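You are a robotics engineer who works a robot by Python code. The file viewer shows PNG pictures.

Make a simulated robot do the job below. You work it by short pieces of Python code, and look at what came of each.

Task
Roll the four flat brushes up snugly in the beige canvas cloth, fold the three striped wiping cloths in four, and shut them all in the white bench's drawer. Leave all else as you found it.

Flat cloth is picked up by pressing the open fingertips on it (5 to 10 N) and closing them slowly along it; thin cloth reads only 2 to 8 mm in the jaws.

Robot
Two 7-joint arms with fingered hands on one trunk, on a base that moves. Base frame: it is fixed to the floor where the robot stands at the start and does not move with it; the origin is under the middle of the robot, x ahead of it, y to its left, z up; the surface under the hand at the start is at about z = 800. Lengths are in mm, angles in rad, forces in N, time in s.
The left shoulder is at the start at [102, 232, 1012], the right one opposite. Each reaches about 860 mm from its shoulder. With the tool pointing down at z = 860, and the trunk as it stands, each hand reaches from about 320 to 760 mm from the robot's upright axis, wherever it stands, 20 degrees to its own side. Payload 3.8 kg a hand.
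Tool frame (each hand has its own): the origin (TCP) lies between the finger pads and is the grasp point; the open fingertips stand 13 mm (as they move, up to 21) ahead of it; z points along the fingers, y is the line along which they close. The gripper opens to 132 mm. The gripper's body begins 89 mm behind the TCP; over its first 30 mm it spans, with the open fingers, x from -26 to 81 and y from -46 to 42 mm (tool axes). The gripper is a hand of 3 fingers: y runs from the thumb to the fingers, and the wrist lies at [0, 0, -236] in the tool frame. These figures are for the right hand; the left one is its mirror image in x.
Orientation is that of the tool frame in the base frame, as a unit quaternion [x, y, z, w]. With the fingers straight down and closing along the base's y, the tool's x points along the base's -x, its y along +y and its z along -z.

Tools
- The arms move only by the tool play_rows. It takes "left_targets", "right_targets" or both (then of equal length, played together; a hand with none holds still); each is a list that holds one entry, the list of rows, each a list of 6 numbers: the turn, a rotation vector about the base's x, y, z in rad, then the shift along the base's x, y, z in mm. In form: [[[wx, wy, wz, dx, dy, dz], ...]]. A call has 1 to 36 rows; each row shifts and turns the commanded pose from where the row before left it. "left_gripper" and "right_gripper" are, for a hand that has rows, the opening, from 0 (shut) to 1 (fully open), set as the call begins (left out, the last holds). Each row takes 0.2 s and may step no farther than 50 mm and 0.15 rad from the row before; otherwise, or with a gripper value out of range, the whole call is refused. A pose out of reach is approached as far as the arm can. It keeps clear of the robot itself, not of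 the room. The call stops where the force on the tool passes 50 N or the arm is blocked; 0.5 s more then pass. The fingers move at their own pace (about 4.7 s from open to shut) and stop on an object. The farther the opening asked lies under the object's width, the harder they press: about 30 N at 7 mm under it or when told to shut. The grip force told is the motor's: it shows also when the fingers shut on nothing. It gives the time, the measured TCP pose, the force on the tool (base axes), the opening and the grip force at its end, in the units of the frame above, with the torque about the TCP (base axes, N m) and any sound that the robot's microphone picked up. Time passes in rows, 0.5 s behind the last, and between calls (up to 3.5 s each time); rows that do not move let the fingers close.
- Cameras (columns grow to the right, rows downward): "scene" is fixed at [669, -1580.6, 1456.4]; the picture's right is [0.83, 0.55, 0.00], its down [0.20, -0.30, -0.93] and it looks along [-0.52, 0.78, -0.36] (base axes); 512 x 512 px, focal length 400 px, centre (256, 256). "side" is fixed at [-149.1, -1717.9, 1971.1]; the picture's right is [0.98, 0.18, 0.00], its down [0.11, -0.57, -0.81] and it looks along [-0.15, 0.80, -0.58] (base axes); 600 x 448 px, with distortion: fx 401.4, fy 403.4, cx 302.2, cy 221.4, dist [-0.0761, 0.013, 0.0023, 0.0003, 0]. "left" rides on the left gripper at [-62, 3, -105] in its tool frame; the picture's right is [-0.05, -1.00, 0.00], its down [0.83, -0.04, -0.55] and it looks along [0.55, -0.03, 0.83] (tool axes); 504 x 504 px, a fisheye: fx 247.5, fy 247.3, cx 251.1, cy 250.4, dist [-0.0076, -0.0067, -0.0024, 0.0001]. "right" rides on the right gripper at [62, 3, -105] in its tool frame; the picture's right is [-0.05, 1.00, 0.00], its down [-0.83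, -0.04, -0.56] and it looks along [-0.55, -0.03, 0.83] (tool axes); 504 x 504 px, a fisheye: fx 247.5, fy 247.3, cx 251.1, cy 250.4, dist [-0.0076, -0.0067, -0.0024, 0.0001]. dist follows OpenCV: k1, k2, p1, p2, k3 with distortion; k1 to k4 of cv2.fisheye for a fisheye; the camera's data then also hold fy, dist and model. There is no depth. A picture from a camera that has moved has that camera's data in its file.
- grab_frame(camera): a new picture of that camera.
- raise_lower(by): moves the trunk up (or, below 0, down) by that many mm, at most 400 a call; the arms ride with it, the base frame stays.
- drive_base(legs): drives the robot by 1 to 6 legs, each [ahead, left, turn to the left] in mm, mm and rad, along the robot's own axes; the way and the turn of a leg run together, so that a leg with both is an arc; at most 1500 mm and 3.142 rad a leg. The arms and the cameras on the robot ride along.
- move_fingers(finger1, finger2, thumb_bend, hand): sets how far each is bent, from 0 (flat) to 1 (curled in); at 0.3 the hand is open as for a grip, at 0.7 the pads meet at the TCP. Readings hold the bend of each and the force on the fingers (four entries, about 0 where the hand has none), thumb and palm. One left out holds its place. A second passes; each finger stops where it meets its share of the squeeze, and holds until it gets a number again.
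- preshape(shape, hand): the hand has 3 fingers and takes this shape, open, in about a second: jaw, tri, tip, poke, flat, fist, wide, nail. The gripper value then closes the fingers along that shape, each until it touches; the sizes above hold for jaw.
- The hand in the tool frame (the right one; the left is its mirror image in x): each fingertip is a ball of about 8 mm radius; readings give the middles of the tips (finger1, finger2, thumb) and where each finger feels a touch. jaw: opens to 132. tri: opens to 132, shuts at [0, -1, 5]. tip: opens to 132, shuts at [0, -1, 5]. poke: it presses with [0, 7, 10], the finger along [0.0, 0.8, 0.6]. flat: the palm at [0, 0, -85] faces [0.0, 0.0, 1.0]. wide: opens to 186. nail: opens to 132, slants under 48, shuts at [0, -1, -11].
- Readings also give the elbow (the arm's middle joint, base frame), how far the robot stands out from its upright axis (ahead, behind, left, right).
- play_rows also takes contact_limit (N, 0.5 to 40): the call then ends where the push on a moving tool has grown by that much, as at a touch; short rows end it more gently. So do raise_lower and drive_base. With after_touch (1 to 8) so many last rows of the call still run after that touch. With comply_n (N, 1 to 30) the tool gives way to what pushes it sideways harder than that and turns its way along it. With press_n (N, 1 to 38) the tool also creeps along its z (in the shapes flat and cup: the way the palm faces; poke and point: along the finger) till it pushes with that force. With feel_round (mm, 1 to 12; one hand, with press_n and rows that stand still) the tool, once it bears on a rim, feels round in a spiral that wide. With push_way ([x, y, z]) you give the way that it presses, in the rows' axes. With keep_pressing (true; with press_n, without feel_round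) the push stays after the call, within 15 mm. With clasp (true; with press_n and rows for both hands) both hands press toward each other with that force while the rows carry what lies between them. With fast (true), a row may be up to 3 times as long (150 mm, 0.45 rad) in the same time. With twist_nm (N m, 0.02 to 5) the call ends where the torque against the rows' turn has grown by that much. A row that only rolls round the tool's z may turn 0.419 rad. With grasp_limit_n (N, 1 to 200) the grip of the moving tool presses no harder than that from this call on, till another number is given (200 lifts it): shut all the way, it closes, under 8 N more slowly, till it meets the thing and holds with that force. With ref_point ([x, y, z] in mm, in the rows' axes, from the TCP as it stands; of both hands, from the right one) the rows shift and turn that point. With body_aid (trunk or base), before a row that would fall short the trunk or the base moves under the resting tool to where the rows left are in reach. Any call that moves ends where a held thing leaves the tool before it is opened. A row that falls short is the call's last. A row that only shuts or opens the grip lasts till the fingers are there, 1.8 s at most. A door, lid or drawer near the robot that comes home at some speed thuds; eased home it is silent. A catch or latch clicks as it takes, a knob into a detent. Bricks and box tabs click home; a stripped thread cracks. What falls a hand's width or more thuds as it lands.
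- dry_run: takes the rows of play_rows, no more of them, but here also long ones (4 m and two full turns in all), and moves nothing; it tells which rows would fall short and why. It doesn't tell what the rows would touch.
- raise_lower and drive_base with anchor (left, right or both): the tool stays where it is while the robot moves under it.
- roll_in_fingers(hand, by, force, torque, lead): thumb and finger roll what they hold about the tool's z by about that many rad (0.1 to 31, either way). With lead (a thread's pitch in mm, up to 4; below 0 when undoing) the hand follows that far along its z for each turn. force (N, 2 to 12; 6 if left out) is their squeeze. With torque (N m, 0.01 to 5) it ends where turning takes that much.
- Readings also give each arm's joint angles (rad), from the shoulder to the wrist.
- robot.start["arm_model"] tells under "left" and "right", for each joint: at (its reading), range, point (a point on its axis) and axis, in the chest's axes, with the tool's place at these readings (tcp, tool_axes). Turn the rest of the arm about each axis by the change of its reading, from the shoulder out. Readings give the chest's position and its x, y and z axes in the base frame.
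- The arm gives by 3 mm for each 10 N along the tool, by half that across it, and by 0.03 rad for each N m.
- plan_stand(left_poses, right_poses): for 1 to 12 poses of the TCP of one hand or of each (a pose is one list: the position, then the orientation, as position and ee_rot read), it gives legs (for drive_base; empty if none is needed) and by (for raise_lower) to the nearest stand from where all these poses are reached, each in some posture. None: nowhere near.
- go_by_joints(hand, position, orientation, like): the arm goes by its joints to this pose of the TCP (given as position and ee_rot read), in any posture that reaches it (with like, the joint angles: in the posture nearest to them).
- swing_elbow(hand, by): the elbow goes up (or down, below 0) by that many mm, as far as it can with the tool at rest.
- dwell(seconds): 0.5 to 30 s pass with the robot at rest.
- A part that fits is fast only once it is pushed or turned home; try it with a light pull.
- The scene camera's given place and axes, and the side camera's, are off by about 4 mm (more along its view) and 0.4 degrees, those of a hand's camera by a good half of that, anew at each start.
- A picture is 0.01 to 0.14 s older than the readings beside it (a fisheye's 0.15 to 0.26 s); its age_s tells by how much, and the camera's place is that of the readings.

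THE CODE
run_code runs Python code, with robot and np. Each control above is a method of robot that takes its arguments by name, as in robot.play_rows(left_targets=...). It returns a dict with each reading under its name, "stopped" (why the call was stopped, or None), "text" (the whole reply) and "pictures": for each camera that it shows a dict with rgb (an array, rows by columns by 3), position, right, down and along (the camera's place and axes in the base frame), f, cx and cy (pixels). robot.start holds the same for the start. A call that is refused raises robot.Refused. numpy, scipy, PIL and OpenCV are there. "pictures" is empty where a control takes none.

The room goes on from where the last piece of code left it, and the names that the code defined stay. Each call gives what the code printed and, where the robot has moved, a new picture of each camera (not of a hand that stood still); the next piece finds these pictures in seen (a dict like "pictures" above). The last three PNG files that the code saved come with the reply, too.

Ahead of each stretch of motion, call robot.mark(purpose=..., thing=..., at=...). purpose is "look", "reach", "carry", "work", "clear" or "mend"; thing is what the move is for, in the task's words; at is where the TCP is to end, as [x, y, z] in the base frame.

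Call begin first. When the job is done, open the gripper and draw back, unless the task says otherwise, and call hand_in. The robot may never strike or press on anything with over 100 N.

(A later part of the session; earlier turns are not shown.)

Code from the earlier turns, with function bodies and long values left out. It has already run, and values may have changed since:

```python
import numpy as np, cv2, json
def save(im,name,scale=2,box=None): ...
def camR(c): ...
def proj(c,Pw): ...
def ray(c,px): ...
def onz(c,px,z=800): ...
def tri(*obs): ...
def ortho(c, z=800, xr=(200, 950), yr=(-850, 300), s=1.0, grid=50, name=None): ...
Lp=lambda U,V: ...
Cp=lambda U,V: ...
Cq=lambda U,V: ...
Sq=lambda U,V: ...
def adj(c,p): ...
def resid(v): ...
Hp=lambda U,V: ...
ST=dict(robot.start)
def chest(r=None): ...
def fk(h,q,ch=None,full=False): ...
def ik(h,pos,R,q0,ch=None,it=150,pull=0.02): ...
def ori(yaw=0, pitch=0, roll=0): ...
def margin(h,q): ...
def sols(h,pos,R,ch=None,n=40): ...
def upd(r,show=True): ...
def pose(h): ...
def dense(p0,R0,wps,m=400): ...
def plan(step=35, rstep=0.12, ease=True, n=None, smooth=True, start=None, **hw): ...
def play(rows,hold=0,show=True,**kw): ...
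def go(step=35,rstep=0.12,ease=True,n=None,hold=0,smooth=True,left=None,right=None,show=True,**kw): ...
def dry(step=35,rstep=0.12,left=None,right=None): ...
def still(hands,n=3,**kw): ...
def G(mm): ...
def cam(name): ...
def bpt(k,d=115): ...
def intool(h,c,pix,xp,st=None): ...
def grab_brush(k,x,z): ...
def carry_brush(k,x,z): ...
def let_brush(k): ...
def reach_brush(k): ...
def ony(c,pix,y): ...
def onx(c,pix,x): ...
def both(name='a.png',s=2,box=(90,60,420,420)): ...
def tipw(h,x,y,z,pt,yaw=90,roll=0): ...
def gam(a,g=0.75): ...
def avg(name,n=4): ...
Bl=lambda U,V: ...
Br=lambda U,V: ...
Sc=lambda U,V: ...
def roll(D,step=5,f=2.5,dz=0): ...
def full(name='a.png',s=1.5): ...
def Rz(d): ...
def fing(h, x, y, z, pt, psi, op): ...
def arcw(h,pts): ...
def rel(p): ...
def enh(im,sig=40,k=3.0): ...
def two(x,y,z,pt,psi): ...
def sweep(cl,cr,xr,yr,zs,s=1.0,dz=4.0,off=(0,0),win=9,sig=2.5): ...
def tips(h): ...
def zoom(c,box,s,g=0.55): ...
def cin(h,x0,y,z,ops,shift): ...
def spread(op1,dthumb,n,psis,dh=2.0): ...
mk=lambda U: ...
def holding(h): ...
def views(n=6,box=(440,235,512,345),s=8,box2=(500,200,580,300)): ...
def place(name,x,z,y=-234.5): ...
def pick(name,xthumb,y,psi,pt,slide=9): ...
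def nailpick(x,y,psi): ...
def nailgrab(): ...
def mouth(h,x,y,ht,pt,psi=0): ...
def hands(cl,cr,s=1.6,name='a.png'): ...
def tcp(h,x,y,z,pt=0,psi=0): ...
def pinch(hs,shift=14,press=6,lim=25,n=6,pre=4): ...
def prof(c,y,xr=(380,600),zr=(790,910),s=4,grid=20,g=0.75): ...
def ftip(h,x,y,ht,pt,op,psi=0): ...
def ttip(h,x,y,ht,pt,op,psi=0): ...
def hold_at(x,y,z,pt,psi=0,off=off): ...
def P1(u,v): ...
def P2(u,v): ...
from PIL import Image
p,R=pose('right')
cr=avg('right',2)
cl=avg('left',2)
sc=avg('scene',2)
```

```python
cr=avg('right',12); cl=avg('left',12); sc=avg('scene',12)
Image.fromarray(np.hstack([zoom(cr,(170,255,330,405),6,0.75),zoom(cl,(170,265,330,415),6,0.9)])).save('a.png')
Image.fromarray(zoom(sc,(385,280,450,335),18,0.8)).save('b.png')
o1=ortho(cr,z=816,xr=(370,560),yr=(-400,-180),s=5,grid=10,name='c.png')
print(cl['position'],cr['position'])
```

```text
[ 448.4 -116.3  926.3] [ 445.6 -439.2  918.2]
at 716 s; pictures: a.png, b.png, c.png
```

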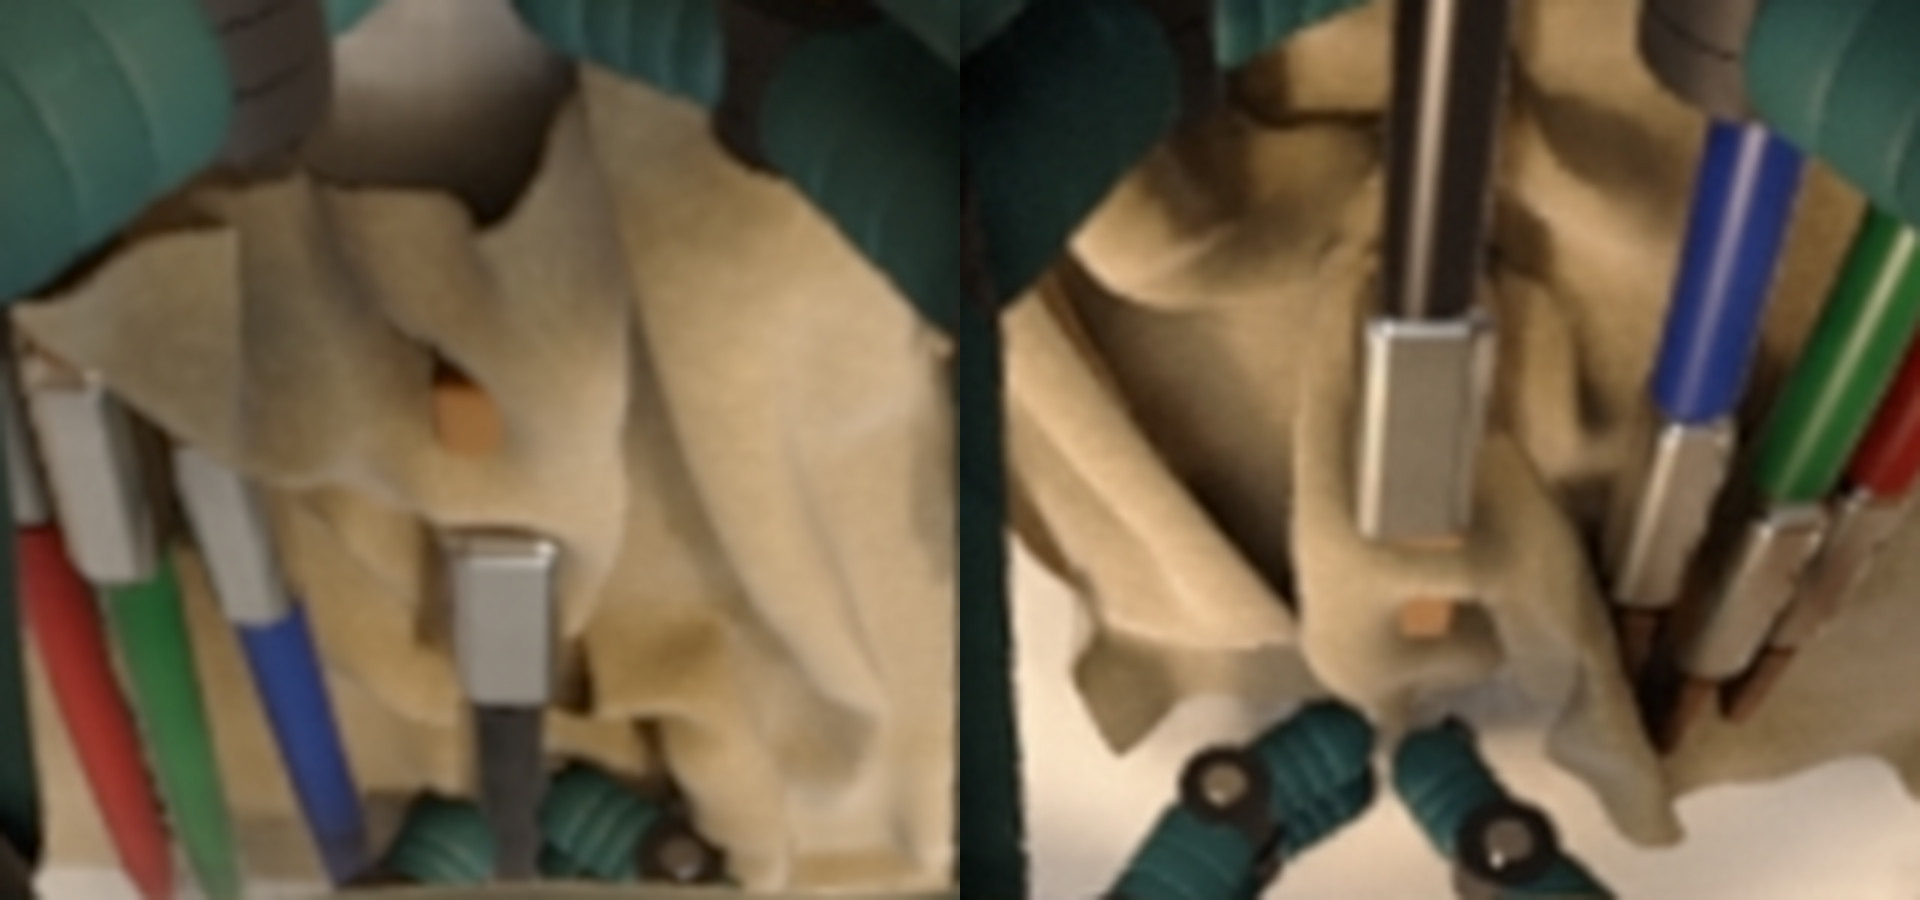

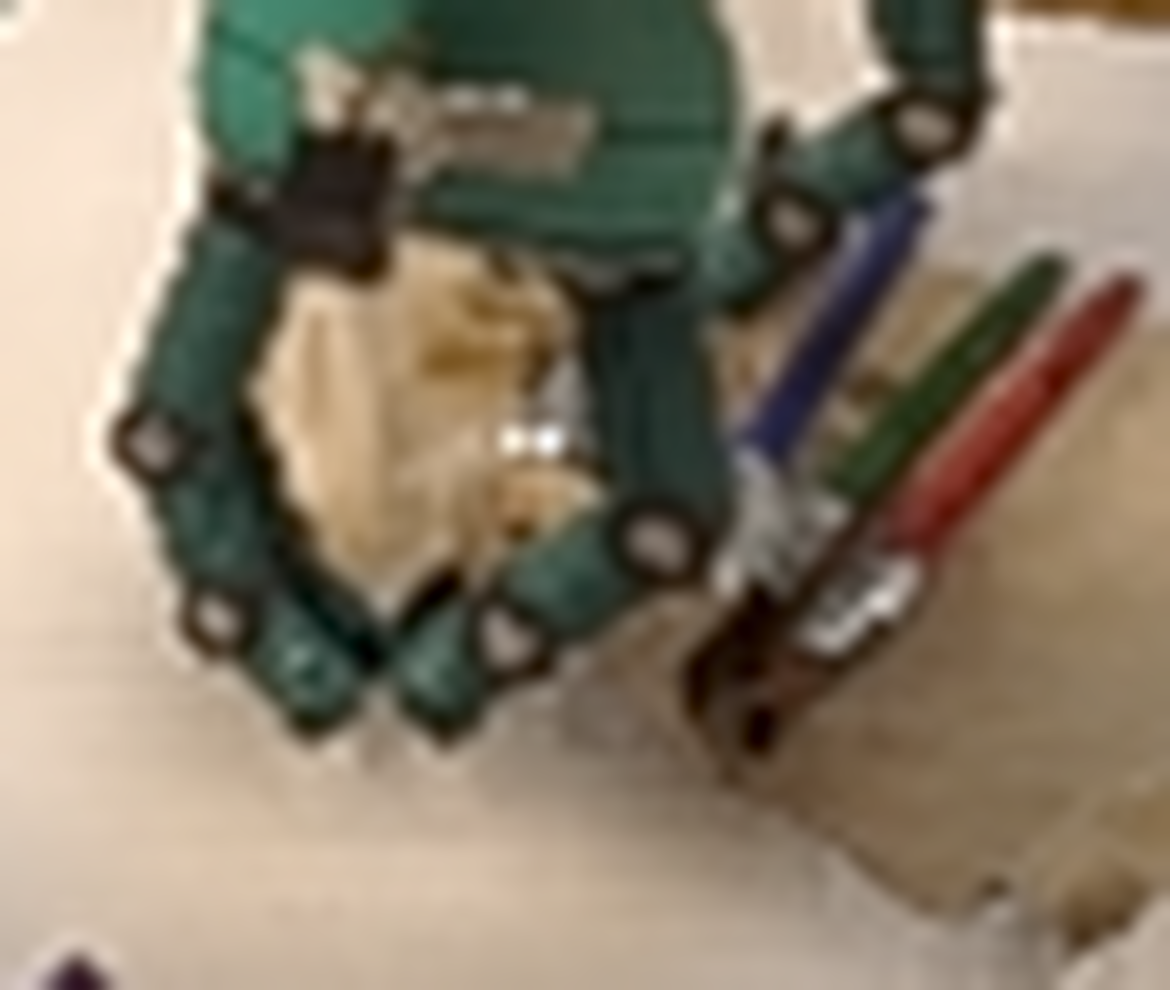

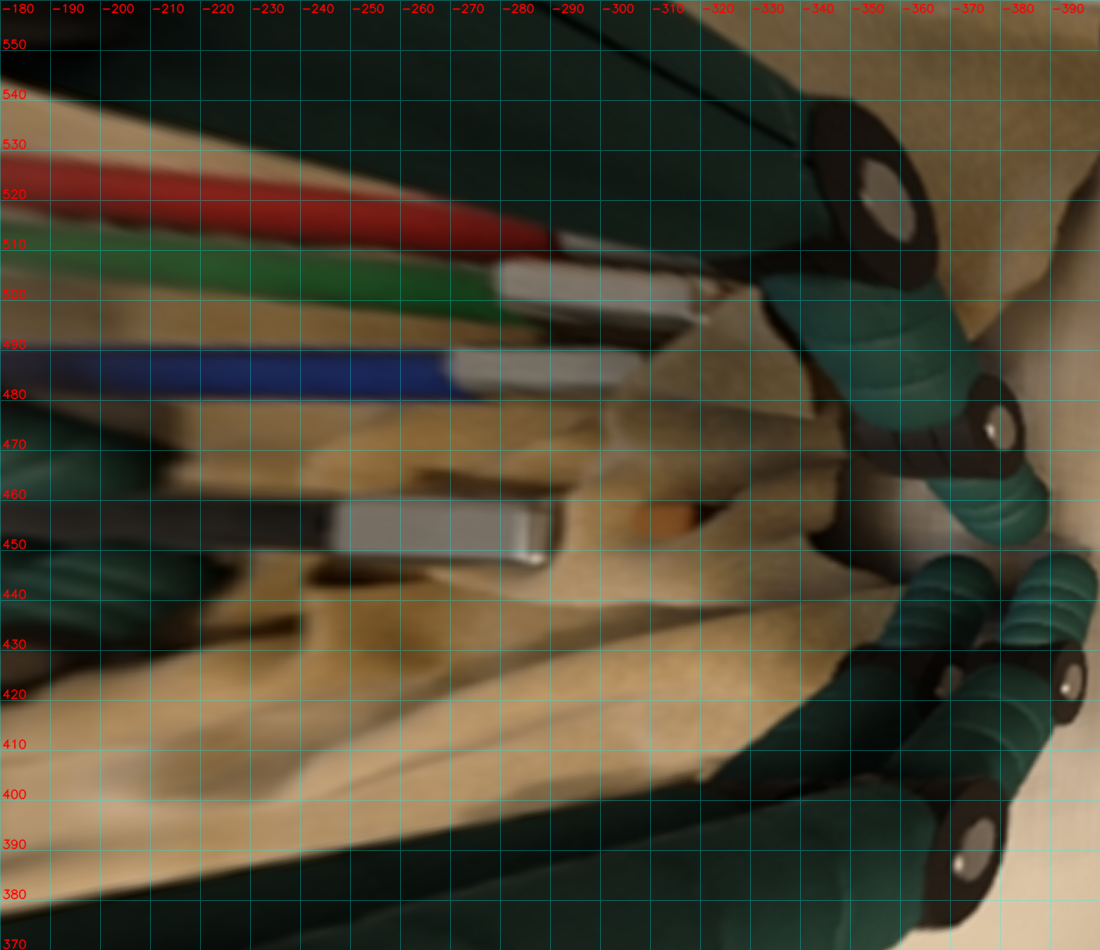

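```python
robot.mark(purpose='mend',thing='beige canvas cloth',at=[456,-337,818])
go(right=[tcp('right',452,-372,846,0,0),tcp('right',456,-338,846,0,0),tcp('right',456,-337,817.5,0,0)],step=14,right_gripper=G(19),show=False)
print(tips('right').round(1).tolist(),ST['right_force'])
pinch(['right'],shift=0,press=5,lim=25,n=4,pre=3)
p,R=pose('right')
go(right=[(p+[0,-4,22],R),(p+[0,-22,34],R),(p+[0,-42,30],R)],step=8,contact_limit=6)
print(holding('right'),holding('left'),ST['left_finger forces'])
cr=avg('right',3); cl=avg('left',3)
hands(cl,cr)
Image.fromarray(np.hstack([zoom(cr,(170,235,330,385),6,0.75),zoom(cl,(170,265,330,415),6,0.9)])).save('b.png')
```

```text
[[438.8, -351.5, 811.8], [438.4, -328.5, 812.0], [472.5, -338.9, 812.3]] [0.2, -1.5, 8.7]
right pressed [[437.4, -351.9, 812.4], [437.9, -327.5, 812.6], [472.6, -339.1, 812.8]] [0.0, 0.0, 0.0, 0.1, 0.1, 0.0] [0.1, -0.3, 5.4]
t=722.1 stop=None
 l p=[452.1, -179.7, 821.4] F=[-0.2, -0.2, 1.3] open=6.3 g=13.9
 r p=[454.9, -339.3, 816.7] F=[-1.9, 0.3, 4.7] open=0.0 g=25.0
holding [4.4]
t=724.3 stop=stopped in row 6 (right hand): the force on the tool changed by as much as was asked; the commanded pose now lies on the row's line, as far along as the tool got
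 l p=[452.6, -182.2, 824.3] F=[0.3, -2.4, 1.6] open=6.5 g=14.0
 r p=[454.3, -348.5, 843.2] F=[-0.8, 2.0, -0.9] open=0.0 g=24.7
3.9 22.0 [6.7, 6.4, 0.1, 0.0, 13.5, 0.0]
at 724 s; pictures: scene, right, side, a.png, b.png
```

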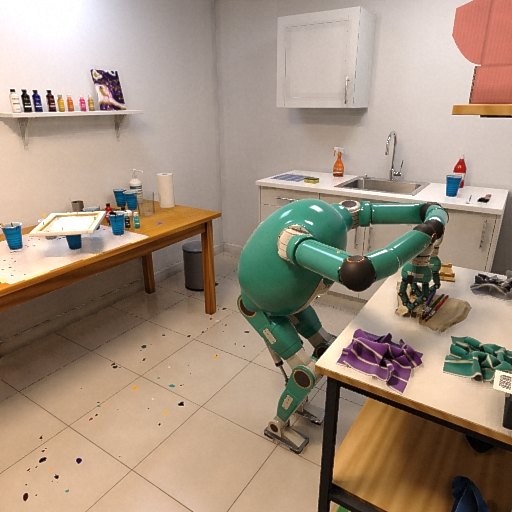

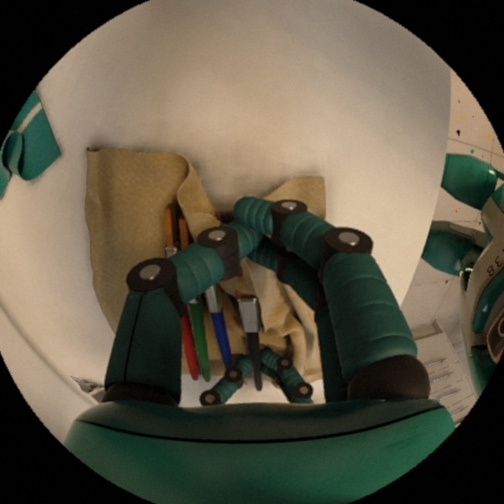

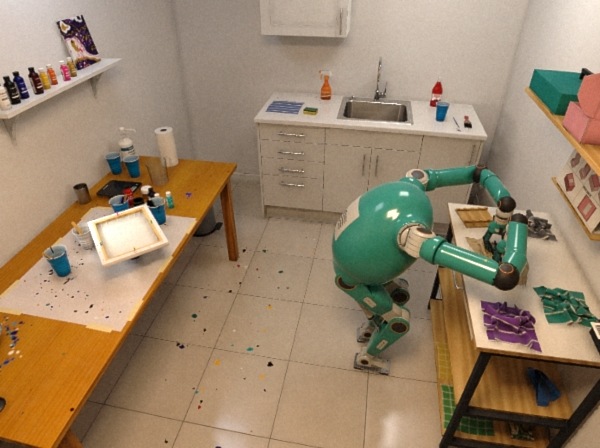

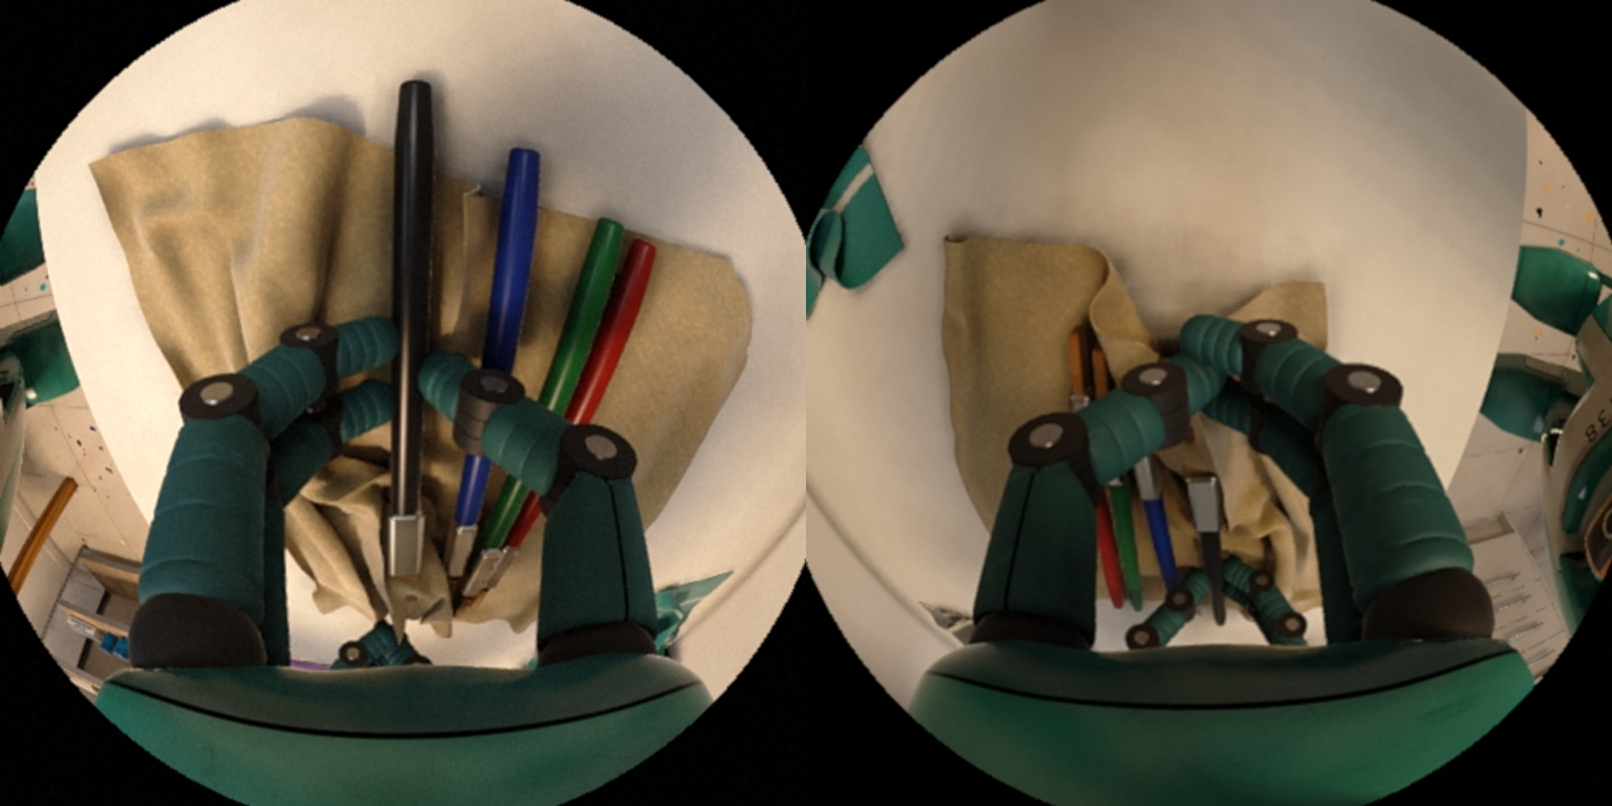

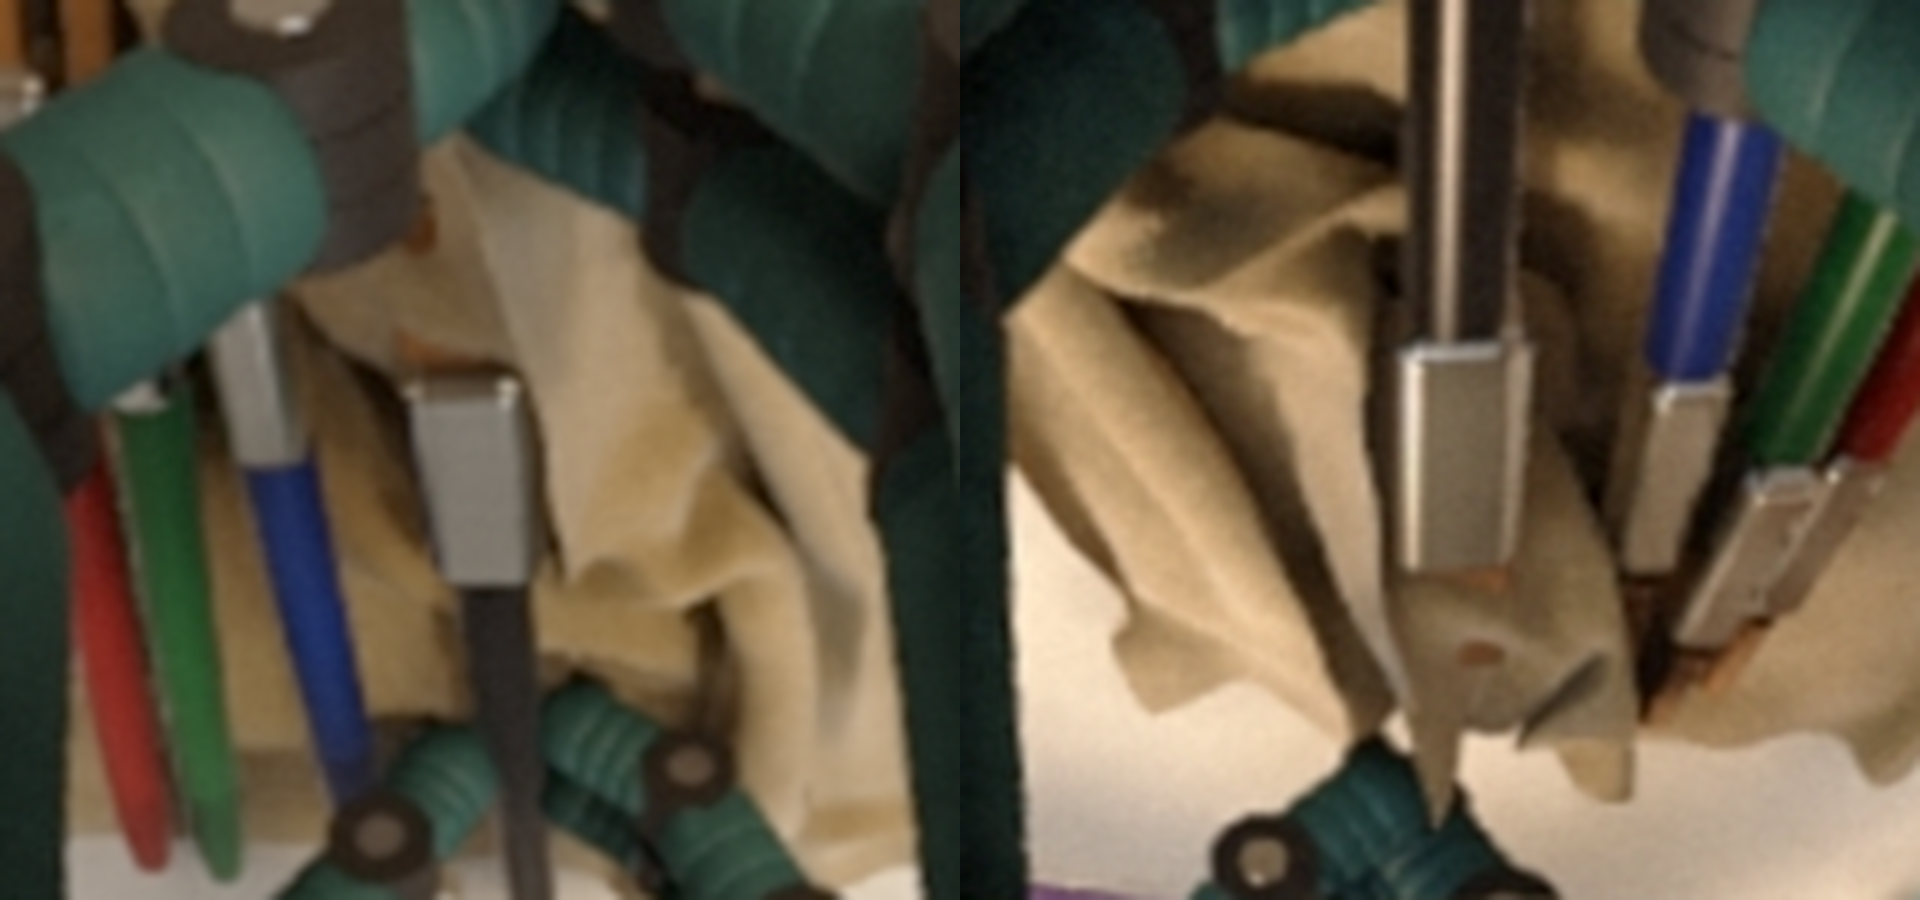

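```python
p,R=pose('right')
go(right=[(p+[1,-2,-18],R)],step=7,show=False)
print(ST['right_force'],ST['left_force'],pose('right')[0])
p,R=pose('right')
go(right=[(p+[0,-36,0],R)],step=4,ease=False,contact_limit=11)
print(holding('right'),holding('left'),ST['left_finger forces'])
cr=avg('right',3); cl=avg('left',3)
hands(cl,cr)
Image.fromarray(np.hstack([zoom(cr,(170,235,330,385),6,0.75),zoom(cl,(170,265,330,415),6,0.9)])).save('b.png')
```

```text
[-0.7, 1.4, -0.3] [-0.3, -0.7, 7.3] [ 455.9 -351.   825.4]
t=728.2 stop=None
 l p=[452.8, -182.2, 825.6] F=[-0.2, -2.8, 6.4] open=3.6 g=5.3
 r p=[455.8, -385.5, 825.4] F=[-0.8, 4.0, -0.7] open=0.0 g=24.7
3.9 13.7 [2.0, 1.0, 0.0, 0.0, 4.1, 0.0]
at 728 s; pictures: scene, right, side, a.png, b.png
```

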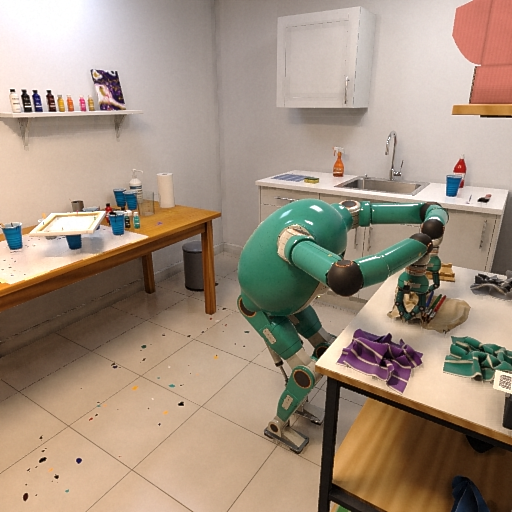

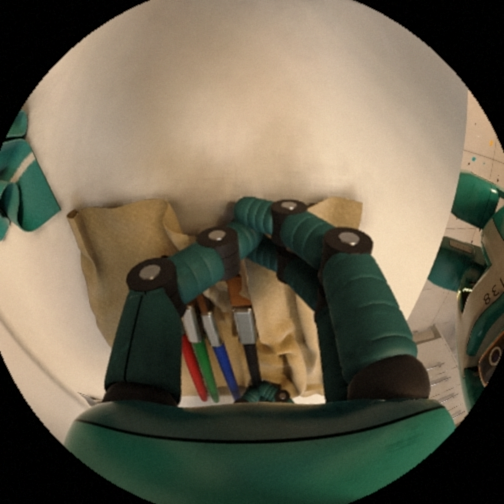

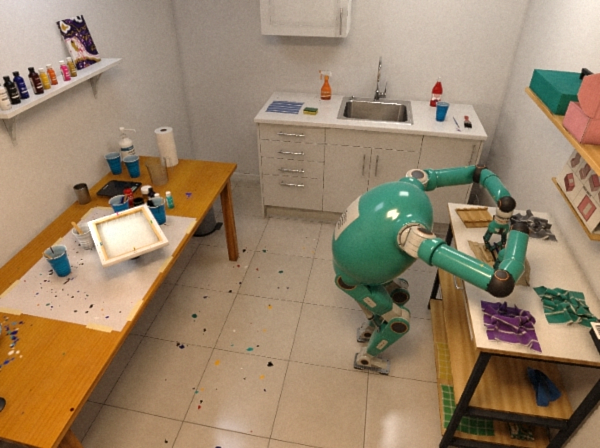

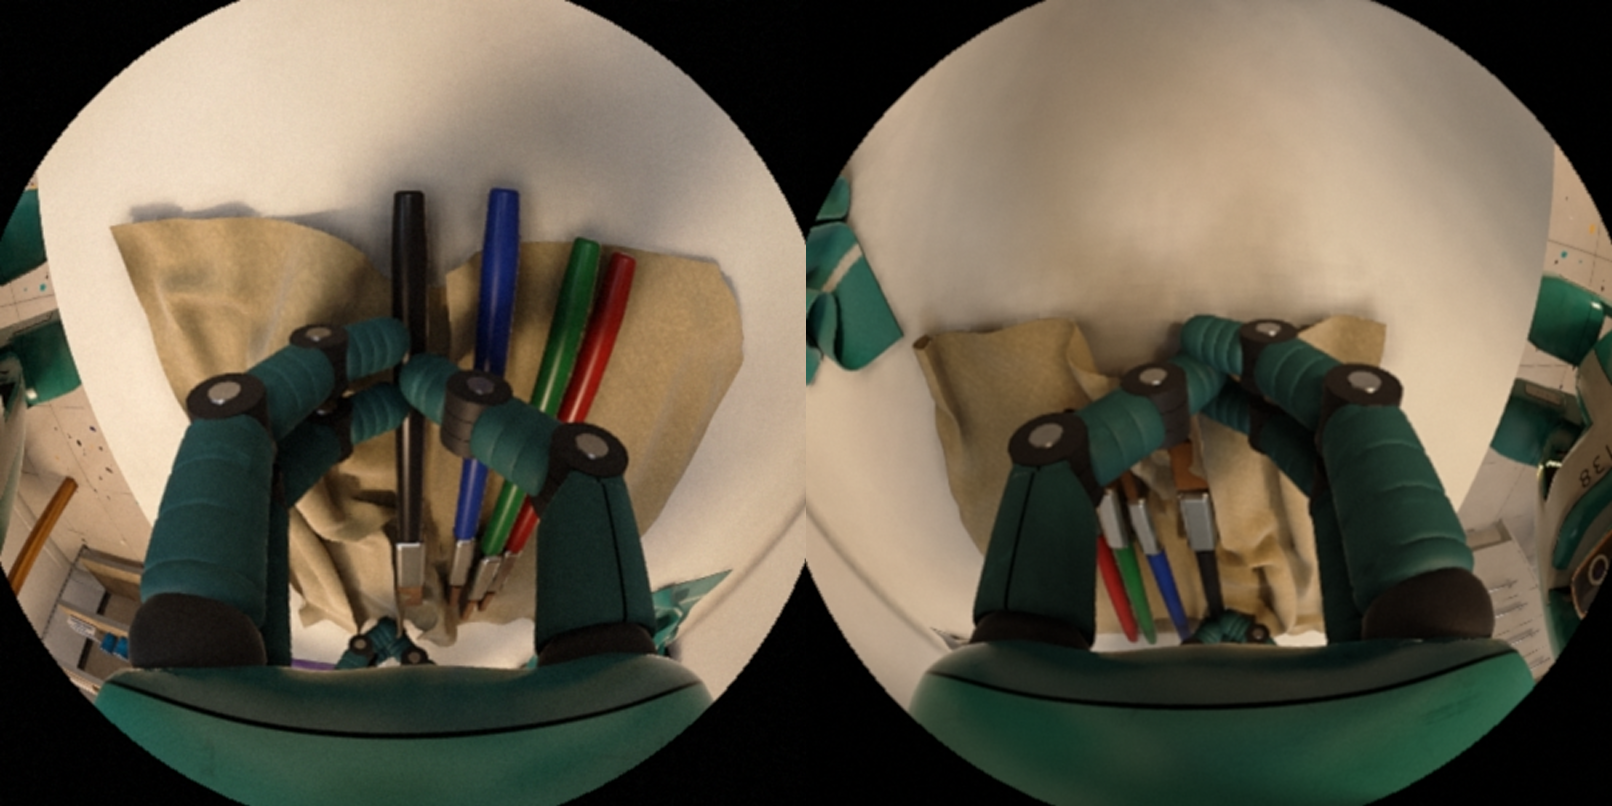

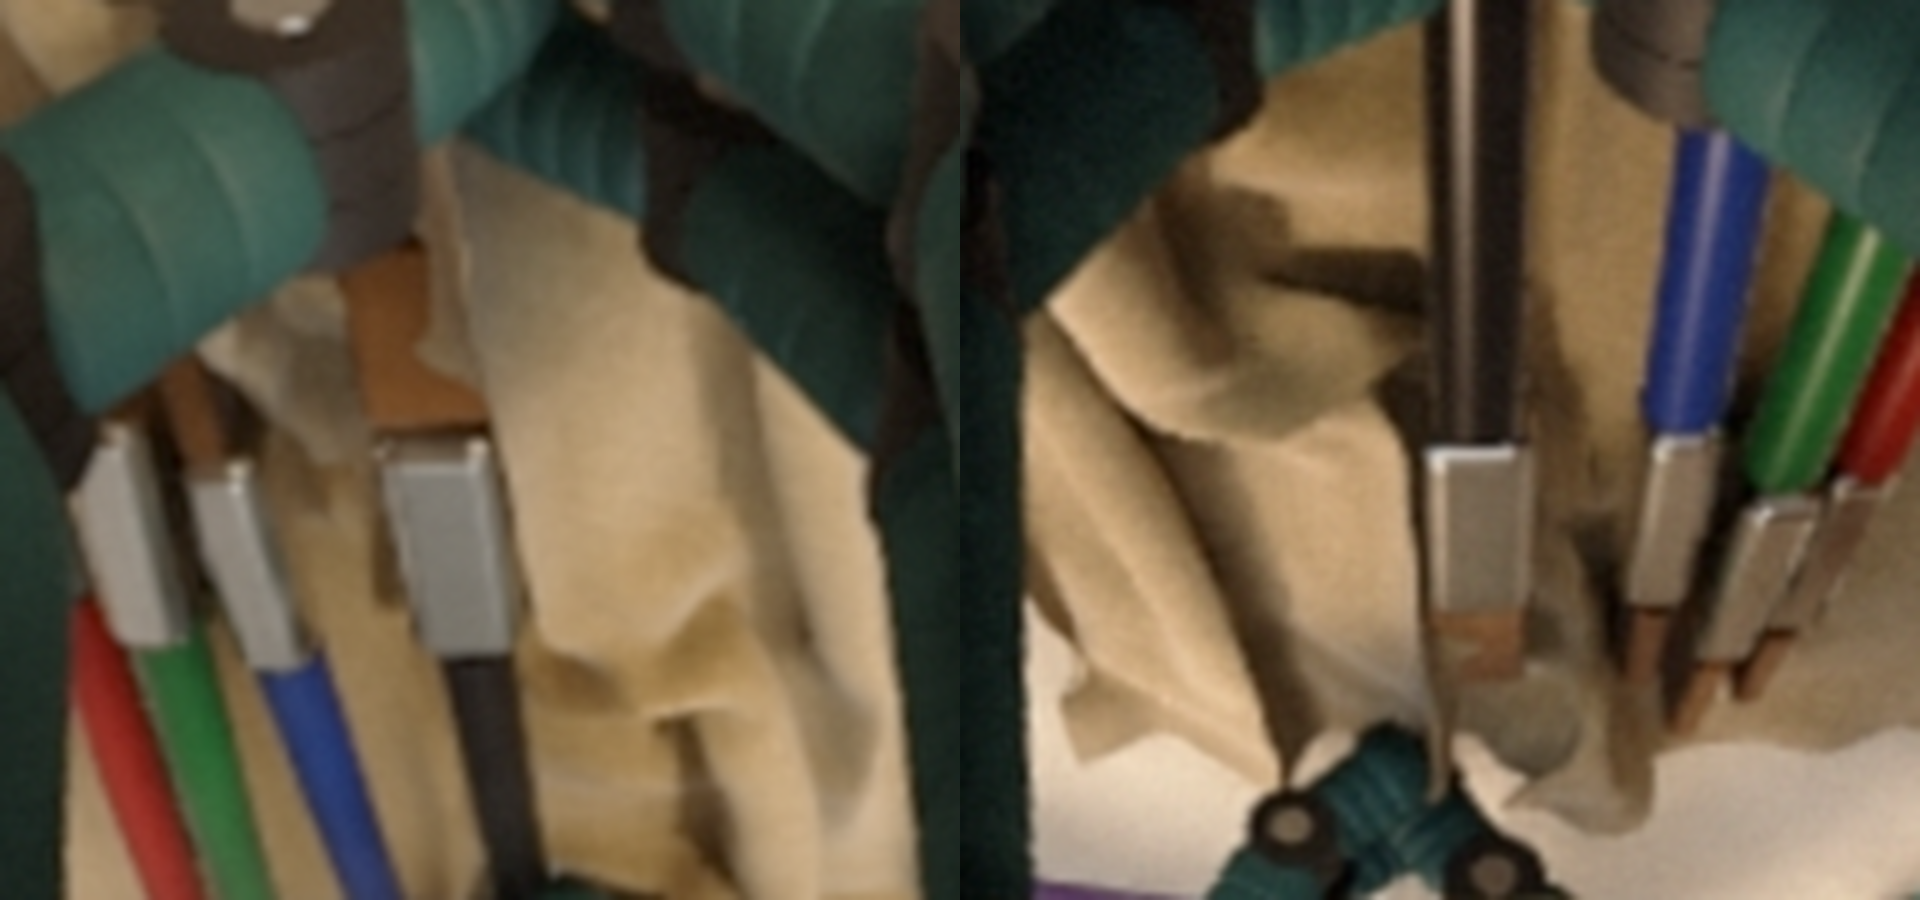

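```python
p,R=pose('right')
go(right=[(p+[-14,3,2],R),(p+[-32,14,4],R)],step=5,ease=False,contact_limit=8)
print(holding('right'),holding('left'),ST['left_finger forces'])
cr=avg('right',3); cl=avg('left',3)
hands(cl,cr)
Image.fromarray(np.hstack([zoom(cr,(140,235,300,385),6,0.75),zoom(cl,(170,265,330,415),6,0.9)])).save('b.png')
```

```text
t=730.2 stop=None
 l p=[452.2, -181.5, 825.4] F=[-1.8, -0.3, 6.6] open=3.6 g=5.2
 r p=[423.9, -373.3, 829.2] F=[0.1, 0.0, -0.5] open=0.0 g=25.2
3.9 12.6 [1.4, 3.4, 0.0, 0.0, 3.1, 0.0]
at 731 s; pictures: scene, right, side, a.png, b.png
```

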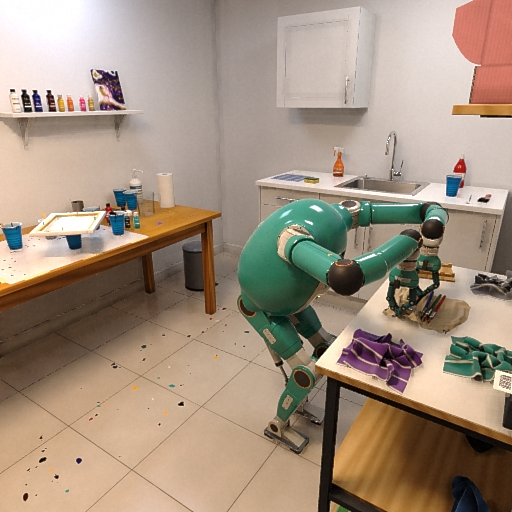

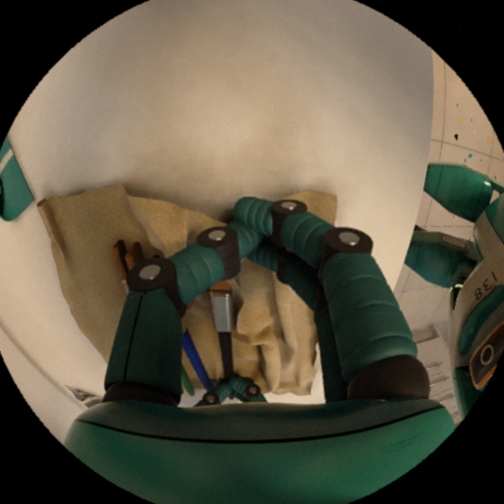

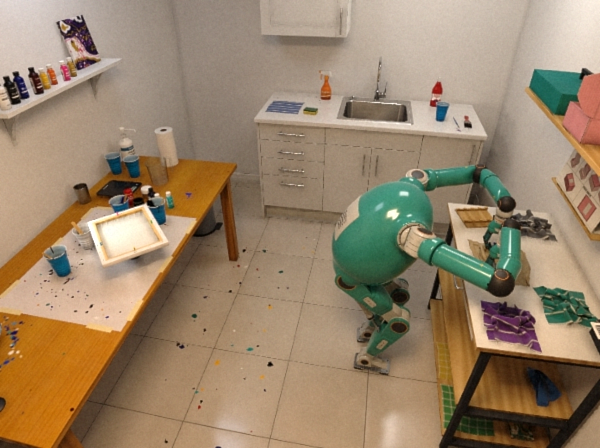

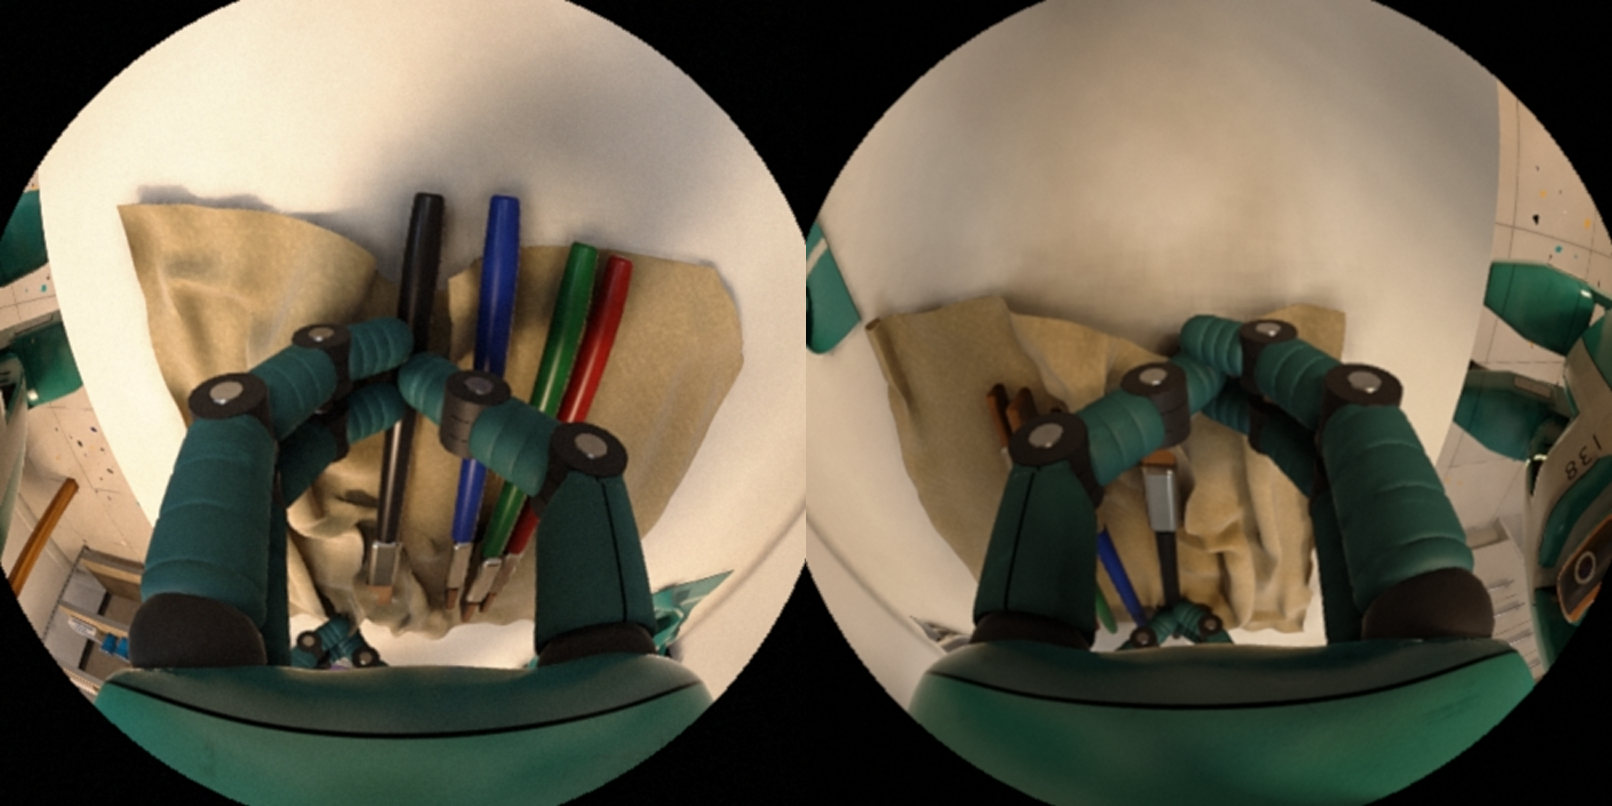

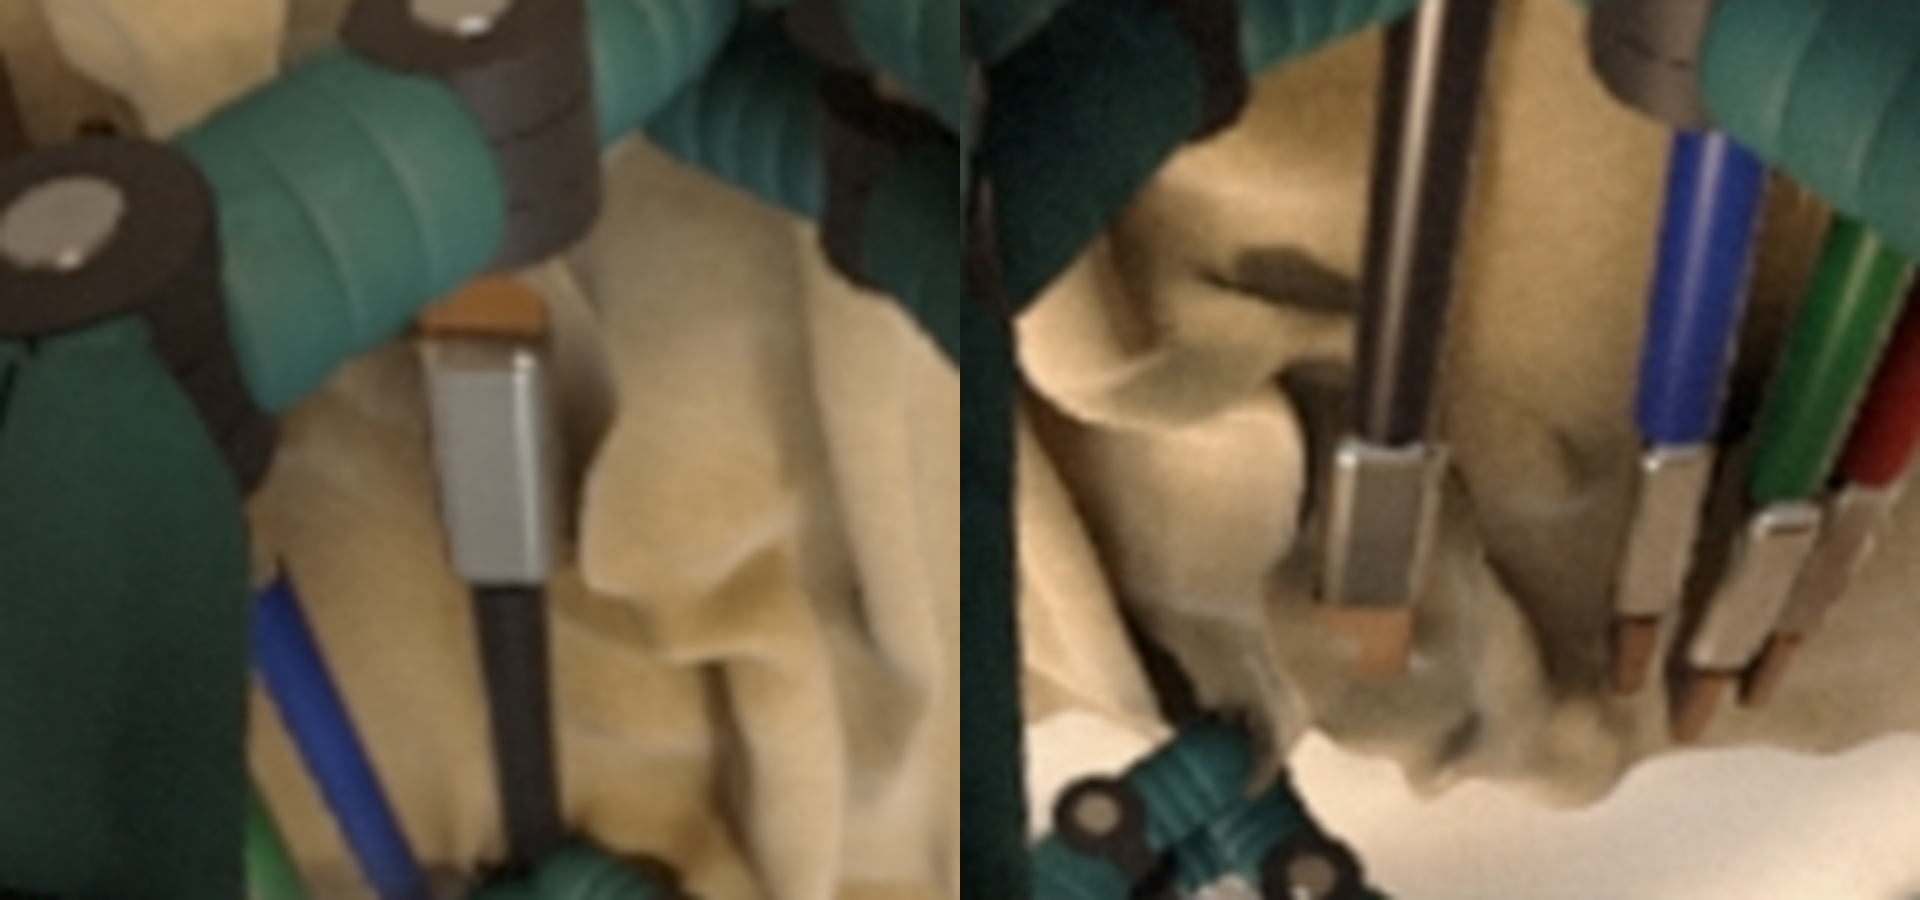

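```python
robot.mark(purpose='clear',thing='flat brush (black)',at=[455,-125,885])
still('left',3,left_gripper=G(16),show=False)
go(left=[tcp('left',452,-178,852,0,0),tcp('left',455,-120,890,0,0)],right=[tcp('right',436,-378,826,0,0),tcp('right',452,-380,824,0,0)],step=20,left_gripper=G(60),hold=2)
cr=avg('right',4); cl=avg('left',6)
print(cl['position'])
o2=ortho(cl,z=812,xr=(330,650),yr=(-420,-70),s=3.4,grid=20,name='a.png')
Image.fromarray(zoom(cl,(150,140,350,300),6,0.9)).save('b.png')
```

```text
t=735.5 stop=None
 l p=[456.0, -119.9, 887.2] F=[-0.5, 0.0, 0.9] open=59.8 g=0.2
 r p=[452.1, -379.7, 824.1] F=[-0.6, -0.3, 0.1] open=0.0 g=25.5
[452.8 -56.9 992.1]
at 736 s; pictures: scene, right, left, side, a.png, b.png
```

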